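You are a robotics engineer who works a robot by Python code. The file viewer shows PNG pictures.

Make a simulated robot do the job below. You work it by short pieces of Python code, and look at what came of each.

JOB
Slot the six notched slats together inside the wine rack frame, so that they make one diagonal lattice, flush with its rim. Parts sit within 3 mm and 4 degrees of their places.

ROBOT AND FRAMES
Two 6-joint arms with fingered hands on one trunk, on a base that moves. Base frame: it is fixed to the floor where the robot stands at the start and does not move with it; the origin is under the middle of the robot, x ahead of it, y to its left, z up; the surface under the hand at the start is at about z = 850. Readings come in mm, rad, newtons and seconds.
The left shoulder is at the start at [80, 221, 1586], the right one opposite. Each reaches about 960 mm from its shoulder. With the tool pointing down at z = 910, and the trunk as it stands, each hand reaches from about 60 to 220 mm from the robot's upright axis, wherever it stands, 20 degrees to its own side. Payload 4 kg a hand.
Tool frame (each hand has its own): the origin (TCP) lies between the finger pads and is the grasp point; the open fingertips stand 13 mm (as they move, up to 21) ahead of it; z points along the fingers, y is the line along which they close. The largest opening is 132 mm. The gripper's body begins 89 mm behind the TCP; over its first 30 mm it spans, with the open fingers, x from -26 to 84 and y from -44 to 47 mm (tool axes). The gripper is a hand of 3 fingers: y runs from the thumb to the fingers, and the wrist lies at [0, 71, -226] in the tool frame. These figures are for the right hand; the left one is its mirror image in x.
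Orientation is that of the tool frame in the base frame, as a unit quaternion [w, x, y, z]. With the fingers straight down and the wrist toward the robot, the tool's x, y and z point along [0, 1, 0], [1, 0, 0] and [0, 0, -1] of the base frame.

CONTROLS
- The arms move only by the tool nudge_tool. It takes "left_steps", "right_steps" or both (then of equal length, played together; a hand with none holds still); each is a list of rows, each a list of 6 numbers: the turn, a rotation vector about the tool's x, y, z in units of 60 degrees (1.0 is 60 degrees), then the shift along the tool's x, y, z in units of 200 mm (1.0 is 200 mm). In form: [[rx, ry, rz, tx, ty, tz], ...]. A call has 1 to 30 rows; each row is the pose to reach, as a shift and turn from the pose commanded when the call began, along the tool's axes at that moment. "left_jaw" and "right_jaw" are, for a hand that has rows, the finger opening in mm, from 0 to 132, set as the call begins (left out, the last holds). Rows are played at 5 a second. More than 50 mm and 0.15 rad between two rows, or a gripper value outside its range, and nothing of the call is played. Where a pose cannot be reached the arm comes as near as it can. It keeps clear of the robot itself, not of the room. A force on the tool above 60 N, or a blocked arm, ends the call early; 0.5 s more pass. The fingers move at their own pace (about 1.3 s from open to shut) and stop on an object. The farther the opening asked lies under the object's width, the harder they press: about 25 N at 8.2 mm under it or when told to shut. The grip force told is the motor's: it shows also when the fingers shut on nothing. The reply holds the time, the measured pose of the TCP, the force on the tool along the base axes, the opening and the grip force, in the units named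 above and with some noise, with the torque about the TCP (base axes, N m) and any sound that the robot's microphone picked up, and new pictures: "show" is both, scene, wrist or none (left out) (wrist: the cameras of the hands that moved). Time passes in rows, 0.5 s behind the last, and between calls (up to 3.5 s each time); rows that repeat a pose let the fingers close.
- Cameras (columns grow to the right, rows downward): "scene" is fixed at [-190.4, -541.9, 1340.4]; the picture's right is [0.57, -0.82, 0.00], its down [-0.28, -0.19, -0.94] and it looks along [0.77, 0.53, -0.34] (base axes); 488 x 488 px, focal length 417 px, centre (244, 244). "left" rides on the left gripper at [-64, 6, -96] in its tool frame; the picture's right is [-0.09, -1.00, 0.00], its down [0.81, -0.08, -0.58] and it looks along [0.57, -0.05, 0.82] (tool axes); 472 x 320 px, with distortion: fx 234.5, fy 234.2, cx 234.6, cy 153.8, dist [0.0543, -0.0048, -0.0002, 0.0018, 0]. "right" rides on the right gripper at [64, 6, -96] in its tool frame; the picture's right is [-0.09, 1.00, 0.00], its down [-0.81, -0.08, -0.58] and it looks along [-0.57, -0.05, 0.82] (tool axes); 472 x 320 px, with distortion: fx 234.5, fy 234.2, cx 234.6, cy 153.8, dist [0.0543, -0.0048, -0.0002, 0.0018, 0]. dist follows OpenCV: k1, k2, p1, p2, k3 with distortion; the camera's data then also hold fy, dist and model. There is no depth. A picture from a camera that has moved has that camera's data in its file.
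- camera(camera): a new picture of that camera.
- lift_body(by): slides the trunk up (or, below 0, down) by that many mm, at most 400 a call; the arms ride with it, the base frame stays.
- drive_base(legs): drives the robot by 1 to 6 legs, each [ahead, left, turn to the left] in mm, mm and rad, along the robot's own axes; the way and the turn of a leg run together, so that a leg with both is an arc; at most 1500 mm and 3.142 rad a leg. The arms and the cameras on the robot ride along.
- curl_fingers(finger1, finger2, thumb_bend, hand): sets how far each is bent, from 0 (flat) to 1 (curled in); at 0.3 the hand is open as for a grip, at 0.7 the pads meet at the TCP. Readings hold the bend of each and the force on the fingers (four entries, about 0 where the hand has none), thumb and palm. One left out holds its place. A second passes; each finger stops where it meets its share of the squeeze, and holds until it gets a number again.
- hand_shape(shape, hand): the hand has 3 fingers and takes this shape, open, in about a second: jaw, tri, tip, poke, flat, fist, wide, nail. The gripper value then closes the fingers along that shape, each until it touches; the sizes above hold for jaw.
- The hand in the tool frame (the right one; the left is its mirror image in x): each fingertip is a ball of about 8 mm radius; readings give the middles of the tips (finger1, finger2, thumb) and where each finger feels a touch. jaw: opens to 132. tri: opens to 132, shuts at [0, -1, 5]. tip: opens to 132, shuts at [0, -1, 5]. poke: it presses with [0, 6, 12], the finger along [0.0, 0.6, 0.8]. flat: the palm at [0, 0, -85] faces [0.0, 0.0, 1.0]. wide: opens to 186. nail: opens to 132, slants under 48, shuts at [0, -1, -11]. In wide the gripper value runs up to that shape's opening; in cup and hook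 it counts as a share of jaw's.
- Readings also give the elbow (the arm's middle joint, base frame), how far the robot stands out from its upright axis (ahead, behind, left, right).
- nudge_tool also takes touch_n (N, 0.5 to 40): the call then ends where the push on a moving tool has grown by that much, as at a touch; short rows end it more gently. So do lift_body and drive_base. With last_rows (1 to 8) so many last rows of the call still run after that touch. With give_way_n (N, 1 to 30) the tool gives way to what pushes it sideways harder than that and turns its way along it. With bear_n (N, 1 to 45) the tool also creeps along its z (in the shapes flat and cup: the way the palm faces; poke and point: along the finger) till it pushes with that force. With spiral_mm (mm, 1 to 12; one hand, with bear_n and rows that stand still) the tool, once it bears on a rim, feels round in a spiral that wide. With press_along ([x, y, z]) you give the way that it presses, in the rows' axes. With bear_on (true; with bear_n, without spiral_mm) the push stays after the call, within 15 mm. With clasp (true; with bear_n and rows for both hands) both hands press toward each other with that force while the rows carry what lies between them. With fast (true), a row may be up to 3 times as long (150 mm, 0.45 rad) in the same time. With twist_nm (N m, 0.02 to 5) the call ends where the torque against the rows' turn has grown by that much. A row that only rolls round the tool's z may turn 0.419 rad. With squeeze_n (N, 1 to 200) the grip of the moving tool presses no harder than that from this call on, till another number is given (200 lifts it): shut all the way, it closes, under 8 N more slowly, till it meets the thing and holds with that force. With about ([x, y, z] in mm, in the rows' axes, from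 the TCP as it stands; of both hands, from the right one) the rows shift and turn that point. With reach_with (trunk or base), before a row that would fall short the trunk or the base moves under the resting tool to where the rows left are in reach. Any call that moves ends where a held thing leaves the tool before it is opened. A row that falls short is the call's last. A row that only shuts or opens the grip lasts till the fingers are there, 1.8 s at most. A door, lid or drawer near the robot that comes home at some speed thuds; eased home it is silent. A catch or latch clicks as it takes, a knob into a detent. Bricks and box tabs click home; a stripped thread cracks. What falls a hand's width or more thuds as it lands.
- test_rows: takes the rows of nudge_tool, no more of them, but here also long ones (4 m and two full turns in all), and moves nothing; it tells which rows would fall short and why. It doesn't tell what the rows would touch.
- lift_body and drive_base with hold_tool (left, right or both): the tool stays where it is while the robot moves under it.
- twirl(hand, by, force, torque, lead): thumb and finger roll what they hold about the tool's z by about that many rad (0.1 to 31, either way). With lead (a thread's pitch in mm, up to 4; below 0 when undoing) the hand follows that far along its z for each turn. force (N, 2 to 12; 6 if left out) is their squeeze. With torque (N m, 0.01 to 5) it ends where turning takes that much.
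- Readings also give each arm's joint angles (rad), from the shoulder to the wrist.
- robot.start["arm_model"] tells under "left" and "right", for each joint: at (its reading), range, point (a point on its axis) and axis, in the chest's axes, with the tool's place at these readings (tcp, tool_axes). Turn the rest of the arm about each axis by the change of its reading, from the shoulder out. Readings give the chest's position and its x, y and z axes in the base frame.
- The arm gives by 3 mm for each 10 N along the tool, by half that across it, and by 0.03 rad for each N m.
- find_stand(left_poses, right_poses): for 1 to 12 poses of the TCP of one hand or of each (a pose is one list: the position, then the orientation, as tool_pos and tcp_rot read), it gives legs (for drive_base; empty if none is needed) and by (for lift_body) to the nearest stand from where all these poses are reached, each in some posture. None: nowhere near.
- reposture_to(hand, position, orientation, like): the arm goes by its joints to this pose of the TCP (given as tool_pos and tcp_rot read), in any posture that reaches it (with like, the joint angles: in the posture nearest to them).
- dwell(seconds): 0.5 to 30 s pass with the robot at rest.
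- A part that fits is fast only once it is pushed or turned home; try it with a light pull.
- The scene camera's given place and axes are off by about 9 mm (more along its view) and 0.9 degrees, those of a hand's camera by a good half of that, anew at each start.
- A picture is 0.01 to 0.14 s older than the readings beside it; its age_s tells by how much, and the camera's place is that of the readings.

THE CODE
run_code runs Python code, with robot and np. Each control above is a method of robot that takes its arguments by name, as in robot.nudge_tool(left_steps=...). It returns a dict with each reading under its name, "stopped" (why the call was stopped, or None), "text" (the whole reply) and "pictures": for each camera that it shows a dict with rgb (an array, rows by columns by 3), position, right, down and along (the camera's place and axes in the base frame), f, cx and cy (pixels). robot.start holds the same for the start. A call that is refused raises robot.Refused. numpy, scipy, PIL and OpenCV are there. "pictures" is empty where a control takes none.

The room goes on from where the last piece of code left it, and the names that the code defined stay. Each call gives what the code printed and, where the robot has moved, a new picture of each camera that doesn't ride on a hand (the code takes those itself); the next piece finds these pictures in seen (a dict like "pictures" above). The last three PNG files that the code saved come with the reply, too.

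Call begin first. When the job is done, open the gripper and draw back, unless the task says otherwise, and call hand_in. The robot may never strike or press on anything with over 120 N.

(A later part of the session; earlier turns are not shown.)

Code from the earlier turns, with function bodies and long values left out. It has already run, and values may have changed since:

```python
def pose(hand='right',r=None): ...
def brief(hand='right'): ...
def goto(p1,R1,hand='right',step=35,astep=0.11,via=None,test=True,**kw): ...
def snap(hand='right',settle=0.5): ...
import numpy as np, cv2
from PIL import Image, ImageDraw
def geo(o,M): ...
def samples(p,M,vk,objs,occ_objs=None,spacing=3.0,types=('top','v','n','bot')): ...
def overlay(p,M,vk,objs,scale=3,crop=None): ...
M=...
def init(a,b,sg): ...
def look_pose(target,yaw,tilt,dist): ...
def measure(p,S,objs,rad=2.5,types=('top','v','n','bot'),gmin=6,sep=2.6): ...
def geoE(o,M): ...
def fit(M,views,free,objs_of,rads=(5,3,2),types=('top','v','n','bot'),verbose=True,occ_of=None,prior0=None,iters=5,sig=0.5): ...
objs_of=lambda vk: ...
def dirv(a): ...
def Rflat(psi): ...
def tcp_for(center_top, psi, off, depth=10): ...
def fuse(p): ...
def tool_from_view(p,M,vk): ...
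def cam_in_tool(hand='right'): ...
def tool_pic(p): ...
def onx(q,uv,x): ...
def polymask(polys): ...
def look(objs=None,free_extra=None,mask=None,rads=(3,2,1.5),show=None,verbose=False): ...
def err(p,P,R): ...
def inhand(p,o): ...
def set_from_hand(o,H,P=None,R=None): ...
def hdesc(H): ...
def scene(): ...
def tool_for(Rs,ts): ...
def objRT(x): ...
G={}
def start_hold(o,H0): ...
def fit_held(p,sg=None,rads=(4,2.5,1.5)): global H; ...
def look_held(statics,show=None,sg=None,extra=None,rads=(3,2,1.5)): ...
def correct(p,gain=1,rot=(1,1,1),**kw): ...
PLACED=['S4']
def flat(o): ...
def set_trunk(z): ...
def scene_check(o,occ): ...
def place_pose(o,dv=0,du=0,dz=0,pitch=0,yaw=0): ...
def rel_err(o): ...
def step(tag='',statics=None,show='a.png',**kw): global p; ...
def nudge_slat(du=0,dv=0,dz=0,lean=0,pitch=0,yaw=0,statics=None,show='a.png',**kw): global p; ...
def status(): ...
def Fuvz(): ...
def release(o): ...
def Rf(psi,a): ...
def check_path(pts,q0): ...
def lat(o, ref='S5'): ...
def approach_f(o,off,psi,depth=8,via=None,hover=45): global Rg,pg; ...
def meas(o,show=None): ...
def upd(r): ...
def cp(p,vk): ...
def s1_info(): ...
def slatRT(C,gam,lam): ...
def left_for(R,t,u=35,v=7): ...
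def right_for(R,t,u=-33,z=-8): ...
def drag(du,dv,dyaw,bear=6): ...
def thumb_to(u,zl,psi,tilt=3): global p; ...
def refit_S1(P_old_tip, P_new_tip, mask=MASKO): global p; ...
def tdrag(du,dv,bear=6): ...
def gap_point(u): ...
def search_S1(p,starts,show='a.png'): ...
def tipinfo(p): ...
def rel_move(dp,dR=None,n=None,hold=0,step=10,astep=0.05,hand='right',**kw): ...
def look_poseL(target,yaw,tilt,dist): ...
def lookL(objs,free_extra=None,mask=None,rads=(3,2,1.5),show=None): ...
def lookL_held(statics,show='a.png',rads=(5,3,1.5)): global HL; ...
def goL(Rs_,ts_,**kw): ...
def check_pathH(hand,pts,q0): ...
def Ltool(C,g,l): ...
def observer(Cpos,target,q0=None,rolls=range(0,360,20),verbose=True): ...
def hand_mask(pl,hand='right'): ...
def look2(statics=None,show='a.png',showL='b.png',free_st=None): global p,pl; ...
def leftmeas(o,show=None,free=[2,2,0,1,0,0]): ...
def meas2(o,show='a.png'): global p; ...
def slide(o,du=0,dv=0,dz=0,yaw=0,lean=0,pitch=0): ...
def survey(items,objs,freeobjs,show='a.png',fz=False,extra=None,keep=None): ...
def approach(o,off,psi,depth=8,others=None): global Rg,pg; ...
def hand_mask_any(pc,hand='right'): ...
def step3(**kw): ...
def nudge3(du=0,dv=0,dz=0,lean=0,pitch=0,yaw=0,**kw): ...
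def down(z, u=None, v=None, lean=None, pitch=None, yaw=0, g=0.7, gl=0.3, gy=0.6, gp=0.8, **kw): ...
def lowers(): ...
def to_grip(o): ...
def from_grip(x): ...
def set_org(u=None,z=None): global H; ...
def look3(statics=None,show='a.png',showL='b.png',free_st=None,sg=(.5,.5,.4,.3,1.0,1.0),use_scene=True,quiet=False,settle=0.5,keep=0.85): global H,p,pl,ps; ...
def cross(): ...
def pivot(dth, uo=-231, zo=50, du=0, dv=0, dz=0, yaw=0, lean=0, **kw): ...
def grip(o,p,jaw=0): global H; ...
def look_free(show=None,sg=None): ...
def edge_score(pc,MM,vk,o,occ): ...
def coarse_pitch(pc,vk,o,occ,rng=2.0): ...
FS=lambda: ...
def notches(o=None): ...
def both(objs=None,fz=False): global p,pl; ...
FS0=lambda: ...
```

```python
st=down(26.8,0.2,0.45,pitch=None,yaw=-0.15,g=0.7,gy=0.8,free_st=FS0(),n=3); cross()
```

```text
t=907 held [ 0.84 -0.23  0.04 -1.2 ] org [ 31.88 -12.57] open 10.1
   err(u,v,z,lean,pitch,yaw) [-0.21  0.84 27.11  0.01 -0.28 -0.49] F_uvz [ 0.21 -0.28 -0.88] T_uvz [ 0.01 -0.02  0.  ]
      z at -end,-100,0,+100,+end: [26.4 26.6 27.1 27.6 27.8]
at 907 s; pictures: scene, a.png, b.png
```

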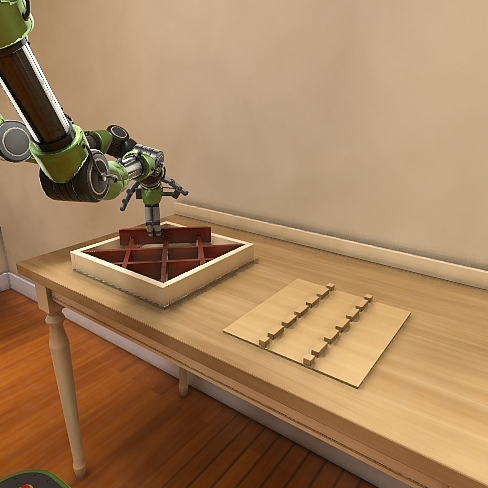

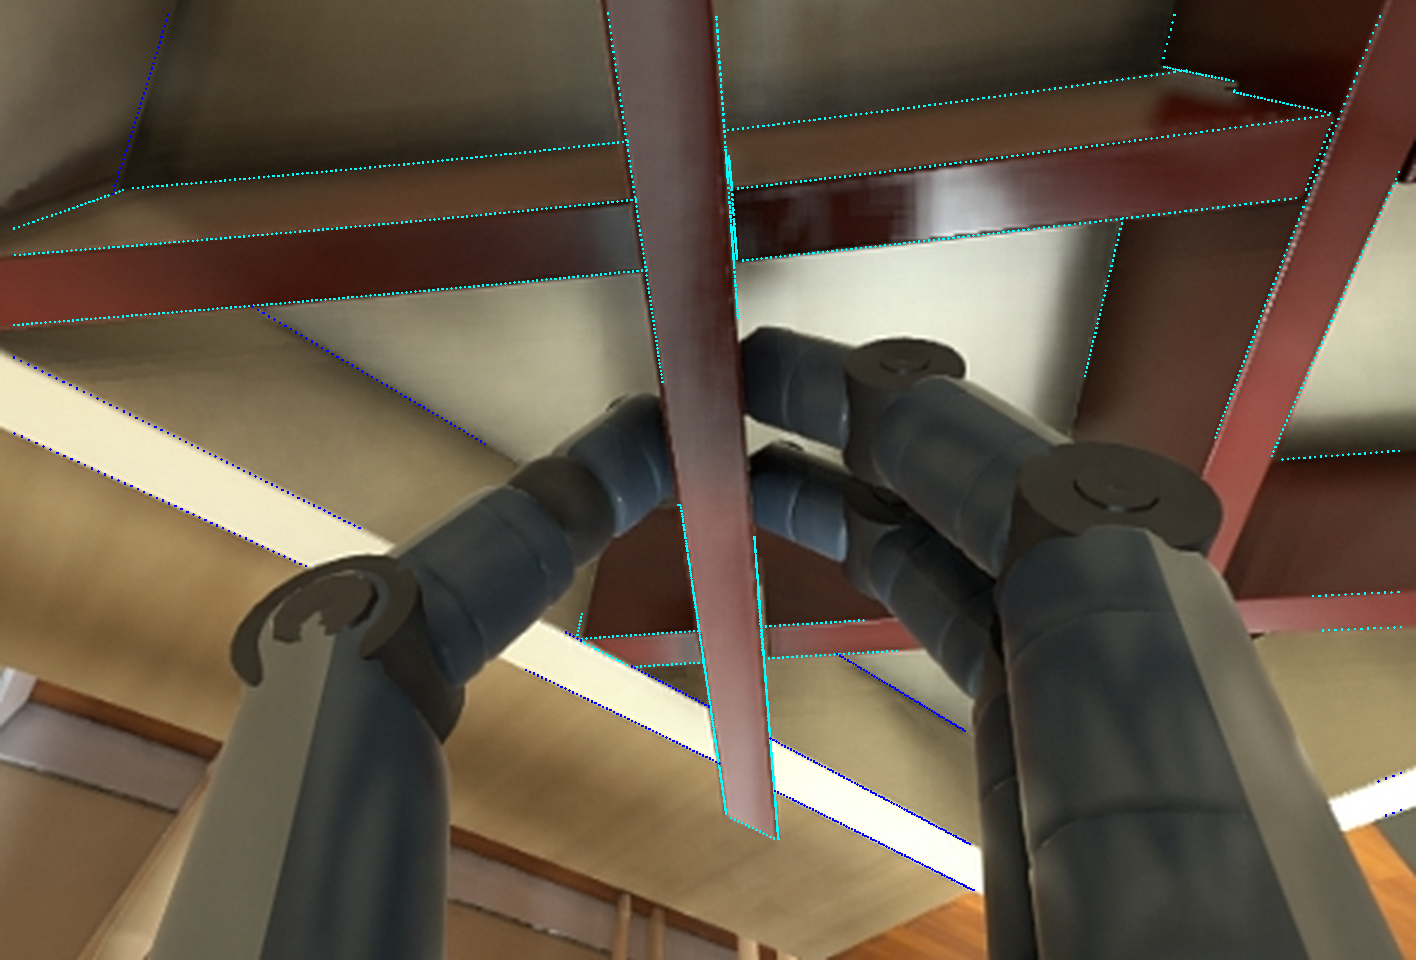

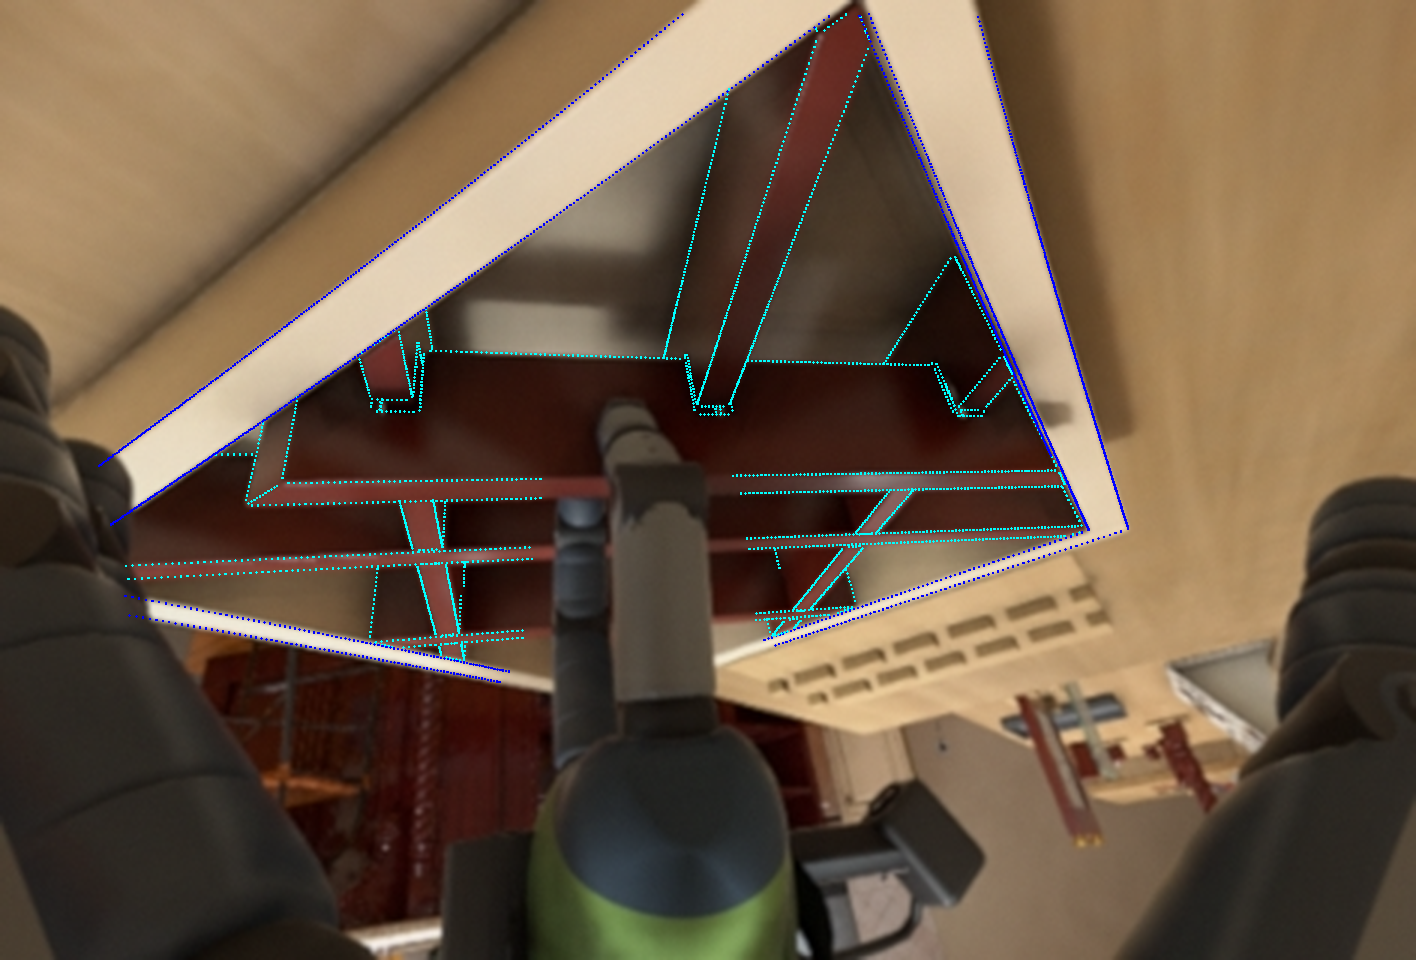

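```python
st=nudge3(dz=-0.7,dv=-0.2,du=0.15,yaw=0.2,n=3,free_st=FS0()); cross()
for z in (24,21.5):
    h0=G['x'][5]; F=Fuvz()
    st=down(z,0.15+0.3*F[0],0.5,pitch=None,yaw=None,g=0.4,free_st=FS0(),n=3); cross()
    if st or np.abs(Fuvz()[:2]).max()>1.5 or Fuvz()[2]>0.2 or abs(G['x'][5]-h0)>0.7: print('check'); break
```

```text
t=908 held [ 0.8  -0.38  0.19 -1.26] org [ 31.92 -12.5 ] open 10.1
   err(u,v,z,lean,pitch,yaw) [ 0.13 -0.18 26.41 -0.11 -0.3  -0.32] F_uvz [-0.61 -0.19 -1.  ] T_uvz [-0.02 -0.11  0.01]
      z at -end,-100,0,+100,+end: [25.7 25.9 26.4 26.9 27.1]
t=909 held [ 0.86 -0.25 -0.04 -1.3 ] org [ 31.89 -12.47] open 10.1
   err(u,v,z,lean,pitch,yaw) [ 0.15  0.59 24.21  0.09 -0.33 -0.44] F_uvz [-0.03 -0.28 -1.14] T_uvz [-0.04 -0.04 -0.01]
      z at -end,-100,0,+100,+end: [23.4 23.6 24.2 24.8 25. ]
t=911 held [ 1.14 -0.35 -0.33 -1.46] org [ 31.86 -12.41] open 9.7
   err(u,v,z,lean,pitch,yaw) [-0.02  1.12 21.3   0.36 -0.52 -0.33] F_uvz [-0.04  0.11 -0.64] T_uvz [-0.01 -0.02  0.01]
      z at -end,-100,0,+100,+end: [20.1 20.4 21.3 22.2 22.5]
at 911 s; pictures: scene, a.png, b.png
```

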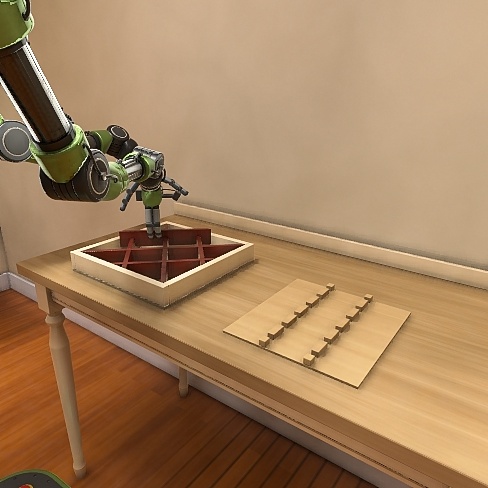

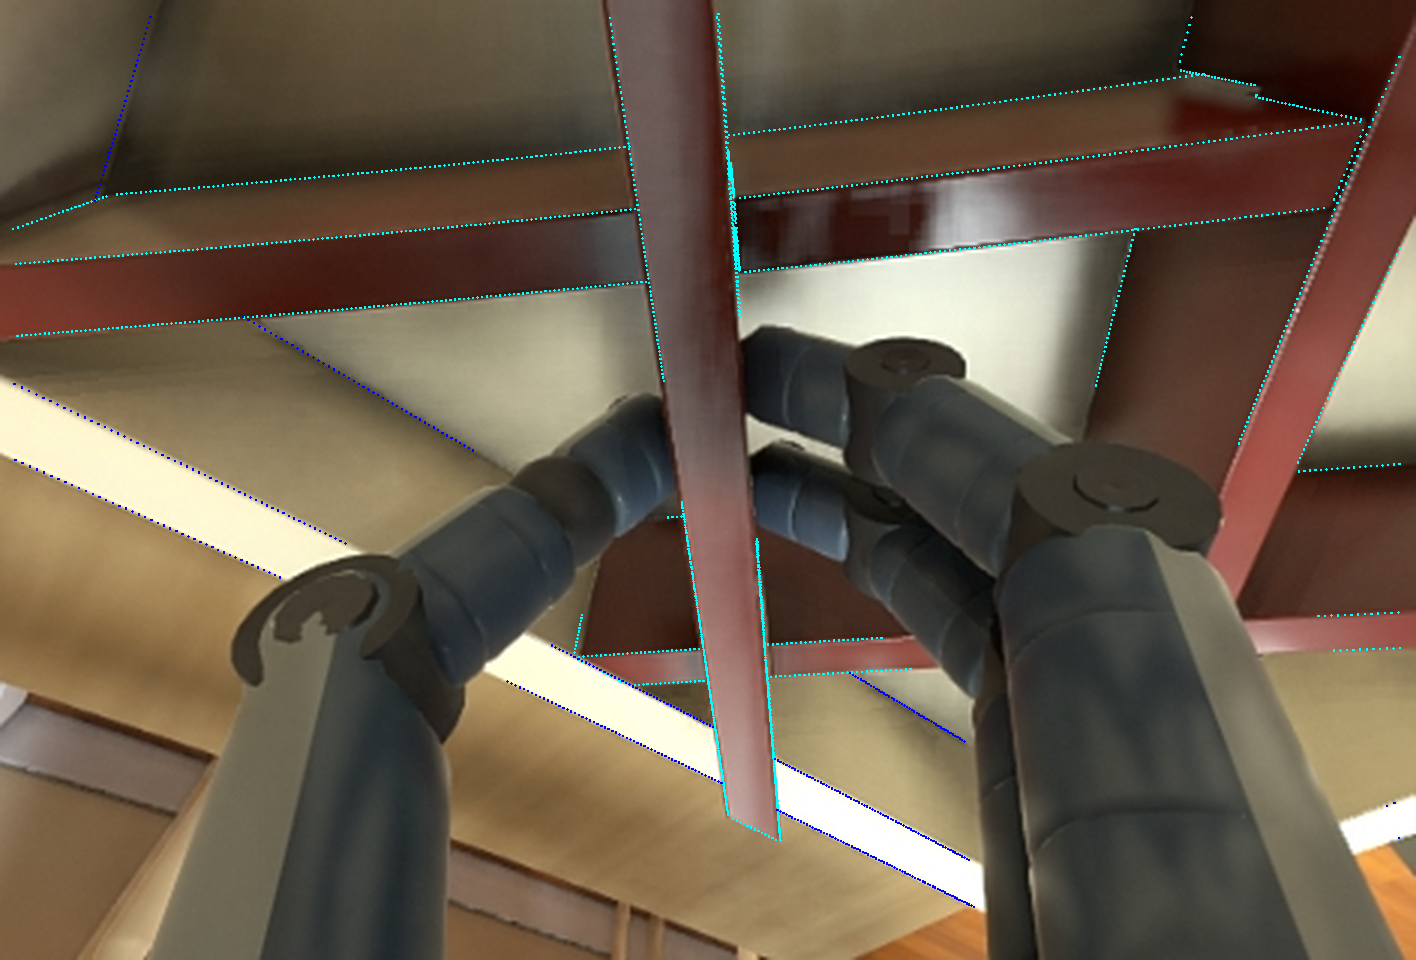

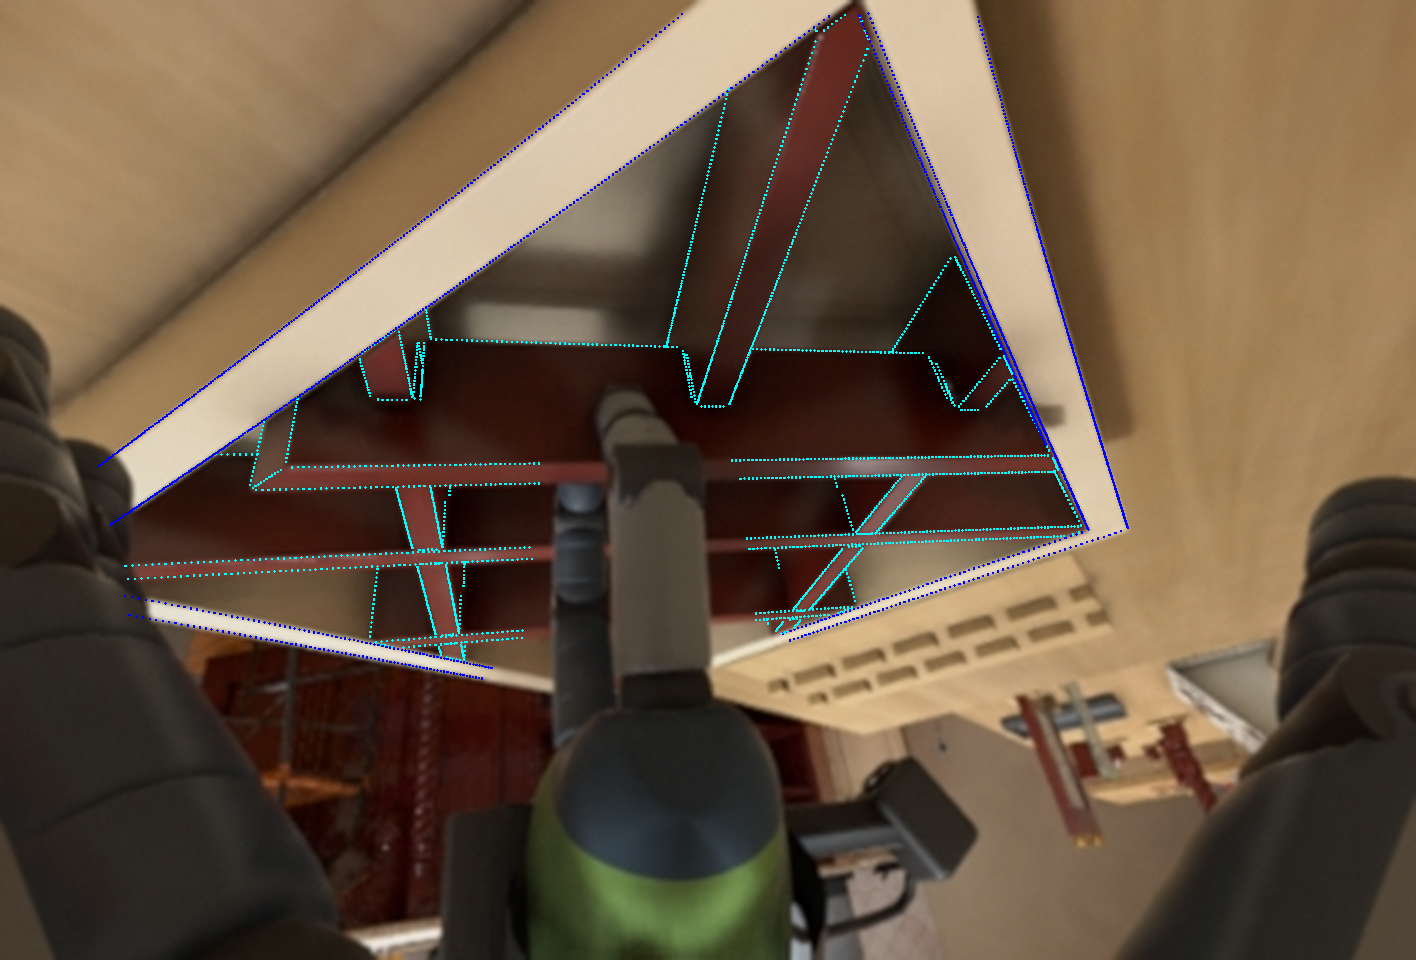

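```python
for z in (17,12.5,8,4.5,2,0,-1.5,-1.5):
    h0=G['x'][5]; F=Fuvz(); e=rel_err('S2')
    st=nudge3(dz=z-e[2],du=0.25*F[0],dv=0.25*F[1],n=4,touch_n=4,free_st=FS0()); cross()
    if st or np.abs(Fuvz()[:2]).max()>2.5 or Fuvz()[2]>1.0 or abs(G['x'][5]-h0)>0.9: print('check'); break
notches();
```

```text
t=912 held [ 1.1  -0.36  0.1  -1.28] org [ 31.93 -12.45] open 9.6
   err(u,v,z,lean,pitch,yaw) [ 0.04  0.76 16.67 -0.03 -0.32 -0.28] F_uvz [ 0.09  0.36 -0.72] T_uvz [ 0.   -0.04  0.03]
      z at -end,-100,0,+100,+end: [15.9 16.1 16.7 17.2 17.4]
t=914 held [ 1.08 -0.55  0.26 -1.63] org [ 32.06 -12.48] open 9.6
   err(u,v,z,lean,pitch,yaw) [-0.11  0.81 12.86 -0.2  -0.67 -0.08] F_uvz [ 0.03 -0.54 -0.47] T_uvz [ 0.01 -0.05  0.01]
      z at -end,-100,0,+100,+end: [11.3 11.7 12.9 14.  14.5]
t=916 held [ 1.19 -0.43 -0.25 -1.48] org [ 31.99 -12.34] open 9.6
   err(u,v,z,lean,pitch,yaw) [ 0.11  1.07  7.    0.31 -0.48 -0.24] F_uvz [ 0.07  0.18 -1.07] T_uvz [ 0.01 -0.02  0.01]
      z at -end,-100,0,+100,+end: [5.8 6.2 7.  7.8 8.2]
t=918 held [ 1.38 -0.38 -1.2  -1.67] org [ 32.11 -12.35] open 9.6
   err(u,v,z,lean,pitch,yaw) [ 0.38  1.83  4.58  1.25 -0.7  -0.28] F_uvz [ 0.36 -0.16 -0.79] T_uvz [ 0.01 -0.03  0.  ]
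      z at -end,-100,0,+100,+end: [2.9 3.4 4.6 5.8 6.3]
t=919 held [ 1.41 -0.51 -1.25 -1.65] org [ 32.11 -12.31] open 9.6
   err(u,v,z,lean,pitch,yaw) [-0.04  1.85  2.04  1.33 -0.64 -0.15] F_uvz [ 0.29  0.22 -0.63] T_uvz [-0.    0.    0.05]
      z at -end,-100,0,+100,+end: [0.5 0.9 2.  3.2 3.6]
t=921 held [ 1.32 -0.41 -0.85 -1.24] org [ 31.88 -12.29] open 9.6
   err(u,v,z,lean,pitch,yaw) [ 0.7   1.53  0.78  0.86 -0.28 -0.33] F_uvz [ 0.08 -0.03 -1.16] T_uvz [-0.03 -0.01 -0.01]
      z at -end,-100,0,+100,+end: [0.1 0.3 0.8 1.3 1.4]
STOP: stopped in row 4 (right hand): the force on the tool changed by as much as was asked; the commanded pose now lies on the row's line, as far along as the tool got
t=923 held [ 1.16 -0.51  0.15 -0.91] org [ 32.12 -12.48] open 9.6
   err(u,v,z,lean,pitch,yaw) [-0.02  0.52  0.24 -0.02  0.1  -0.28] F_uvz [ 0.27 -0.37  0.46] T_uvz [-0.01  0.01 -0.  ]
      z at -end,-100,0,+100,+end: [ 0.5  0.4  0.2  0.1 -0. ]
check
      notches (at,du,dv): [[-100.0, -0.06, 1.35], [0.0, 0.12, 0.36], [100.0, 0.18, -0.99]]
at 923 s; pictures: scene, a.png, b.png
```

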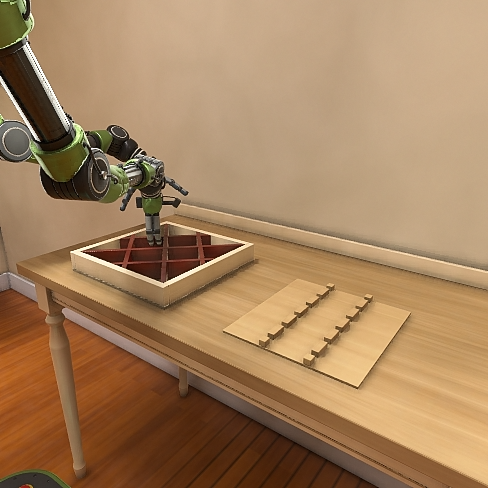

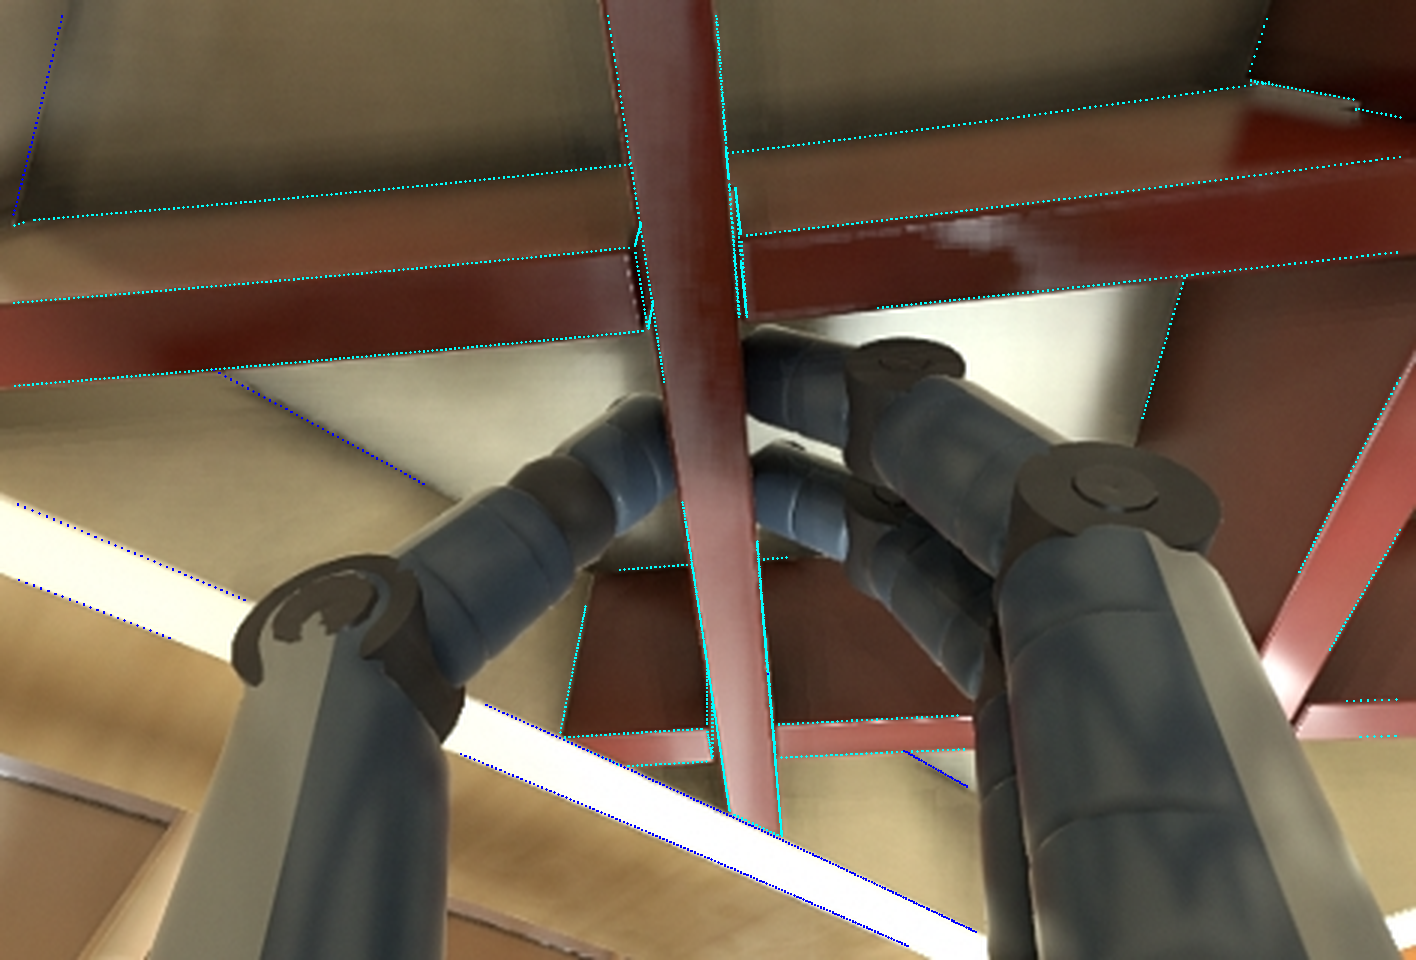

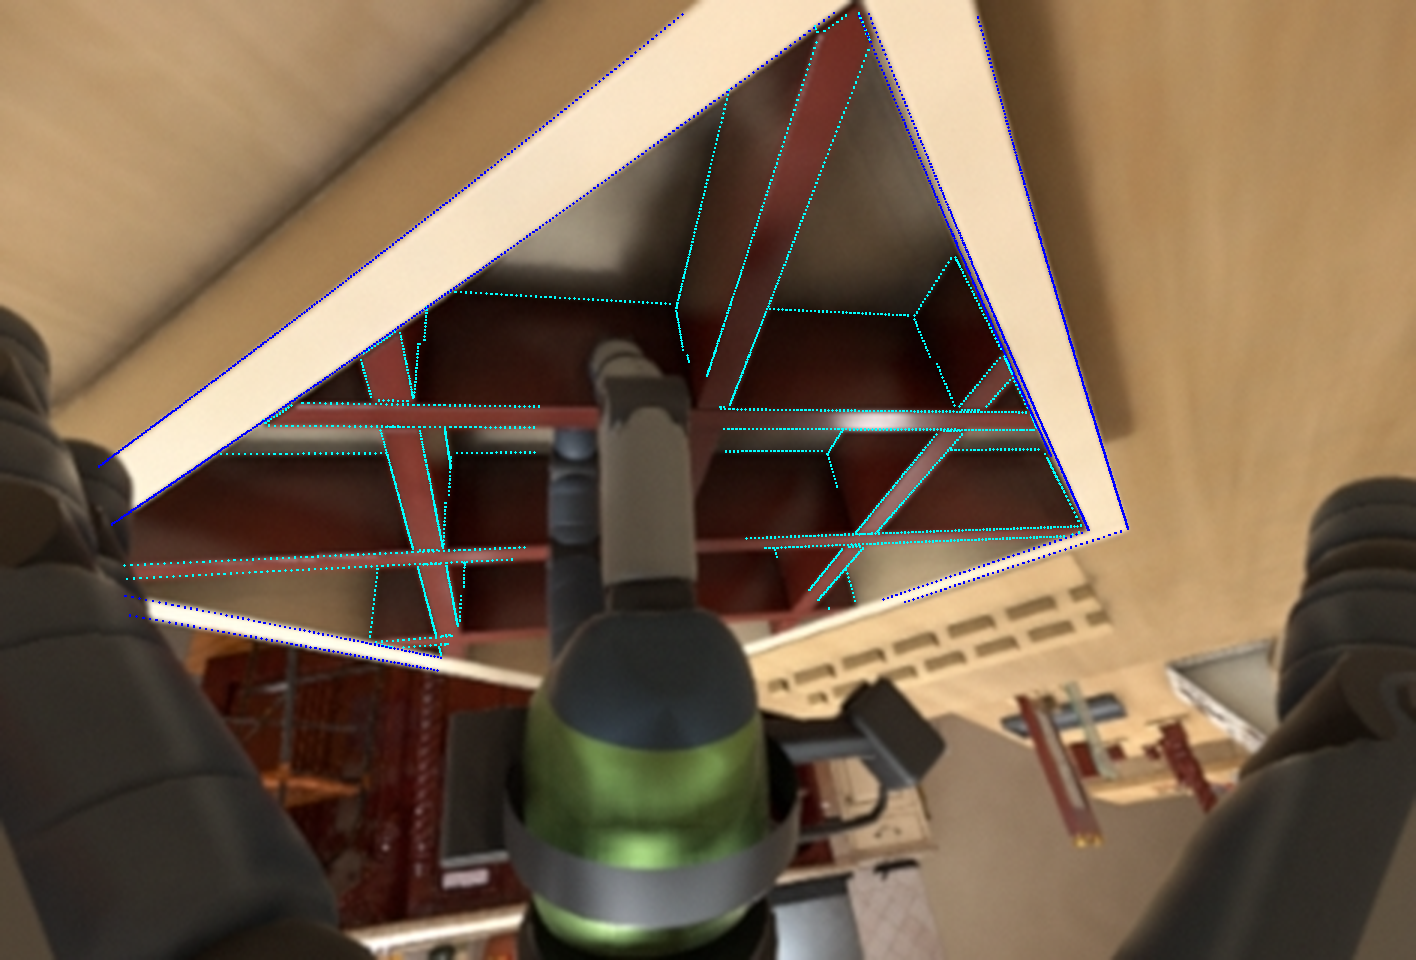

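```python
release('S2'); brief()
for o in PLACED: flat(o)
p=look(objs=['F']+PLACED,show='a.png')
pl=fuse(snap('left',settle=0)); Image.fromarray(pl['rgb']).resize((1416,960),Image.LANCZOS).save('b.png')
r=rel_move([-40,-40,60],step=15); brief()
PL0,RL0=pose('left')
r=goto([612,630,1062],RL0,hand='left',via=[(PL0+[-10,40,50],RL0)],step=22,astep=0.07); brief('left')
```

```text
right pos [669.8 381.3 897.6] F [0.9, 0.3, 0.5] T [0.0, 0.0, 0.01] open 24.8 gf 0.0 q [-0.426, 0.454, 0.0, 1.075, 0.25, -0.867, 2.719] stopped None
released [ 0.81  0.06  0.11 -0.06 -0.05 -0.34]
None
right pos [669.3 381.5 946.5] F [0.3, 0.3, 0.1] T [0.02, -0.02, 0.0] open 24.8 gf 0.0 q [-0.426, 0.443, 0.0, 1.237, 0.223, -1.014, 2.761] stopped None
right pos [ 629.   341.1 1006.5] F [0.3, -0.5, 0.0] T [-0.04, -0.04, -0.02] open 24.8 gf 0.1 q [-0.386, 0.312, 0.0, 1.609, 0.227, -1.257, 2.779] stopped None
left pos [ 612.3  630.8 1062.1] F [-0.5, -0.1, 1.0] T [-0.01, 0.0, 0.03] open 184.5 gf 0.1 q [0.426, 0.372, 0.0, 1.587, 0.956, -1.707, 2.407] stopped None
at 934 s; pictures: scene, a.png, b.png
```

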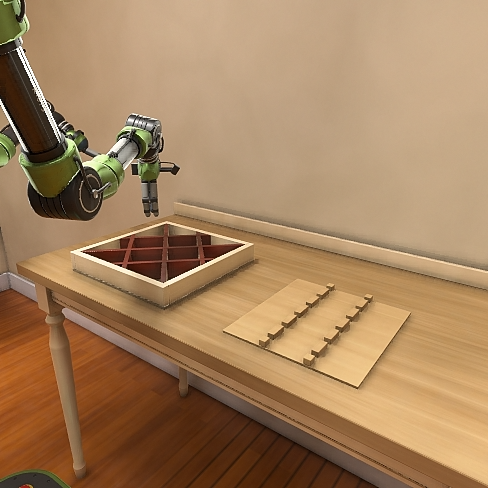

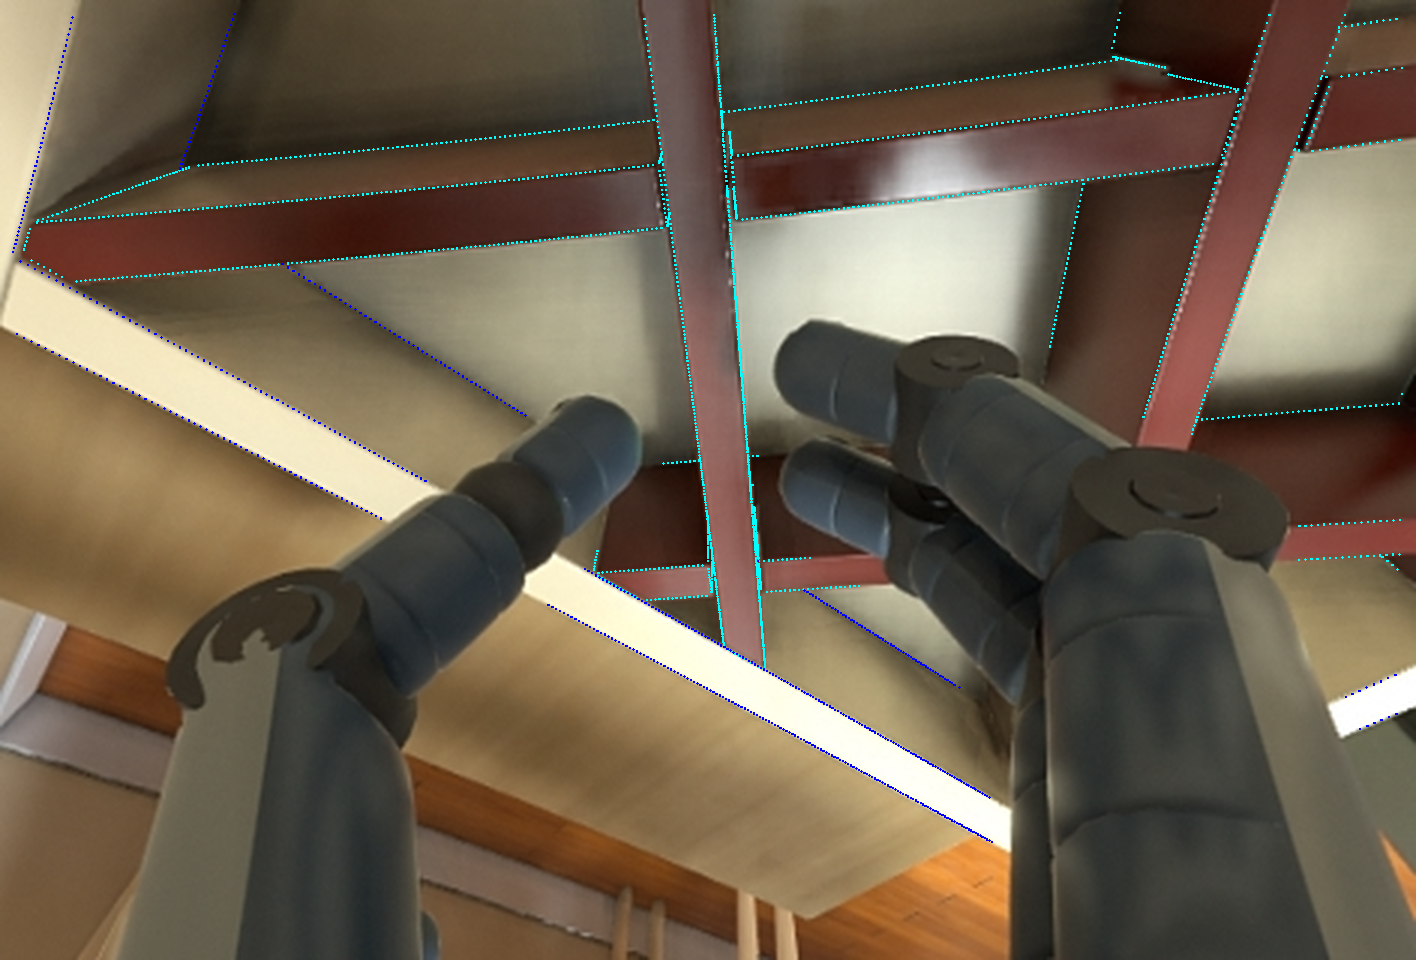

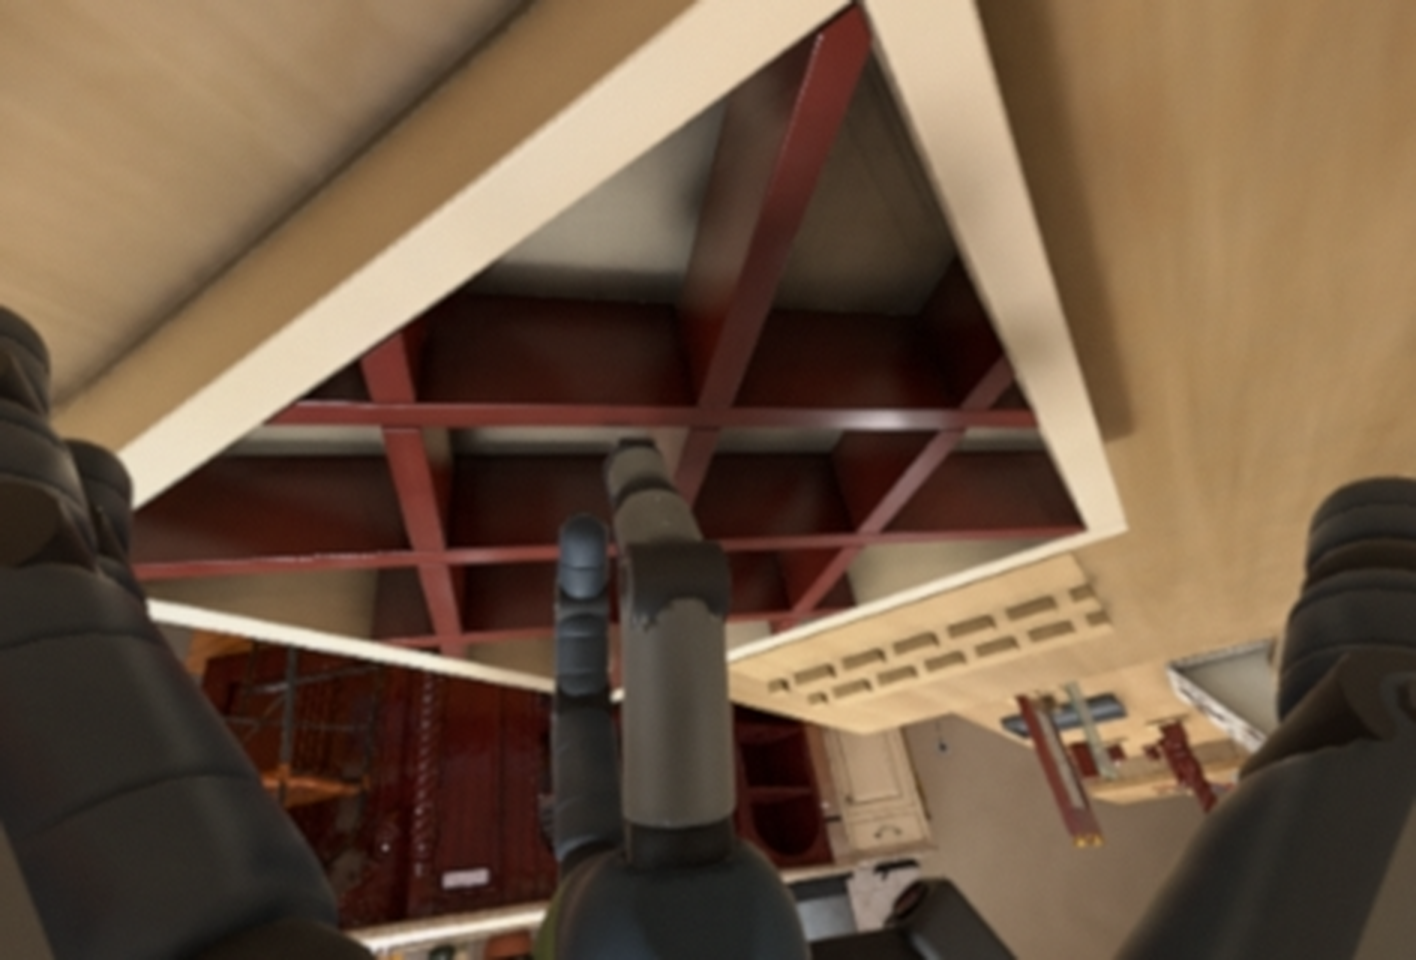

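```python
upd(robot.hand_shape(shape='wide',hand='right')); brief()
vs=survey([((580,330,906),230,28,200),((620,290,906),225,30,290),((670,235,906),225,28,200),((660,250,906),270,25,210)],['F']+PLACED,PLACED,fz=True,extra={'F':[.5,.5,.3,.1,0,0]})
print(M['F'])
Image.fromarray(list(vs.values())[1]['rgb']).resize((1416,960),Image.LANCZOS).save('b.png')
```

```text
right pos [ 629.2  341.5 1006.5] F [0.6, -0.7, 0.2] T [0.03, -0.02, 0.02] open 185.9 gf 0.1 q [-0.386, 0.314, 0.0, 1.606, 0.227, -1.258, 2.779] stopped None
rad 3 n 4656 med|e| 0.161 out 0.04
rad 2 n 4604 med|e| 0.157 out 0.02
rad 1.5 n 4664 med|e| 0.155 out 0.02
S4 [-0.11  0.22  0.38  0.41  0.08 -0.12] in S5 axes [-0.11  0.22 -0.12]
S5 [ 0.5   1.1   0.88  1.28 -0.11 -0.07] in S5 axes [ 0.5   1.1  -0.07]
S1 [-0.87 -0.34  0.84 -0.44 -0.16 -0.05] in S5 axes [ 0.87  0.34 -0.05]
S3 [ 0.58 -0.63  1.44 -0.49  0.11  0.06] in S5 axes [-0.63 -0.58  0.06]
S6 [-0.33  0.34  0.41 -0.16  0.05 -0.01] in S5 axes [-0.34 -0.33 -0.01]
S2 [-0.44 -0.69  0.99 -0.87  0.14 -0.22] in S5 axes [-0.69  0.44 -0.22]
[618.4  288.65 906.15  -1.39  -0.08   0.01]
at 946 s; pictures: scene, a.png, b.png
```

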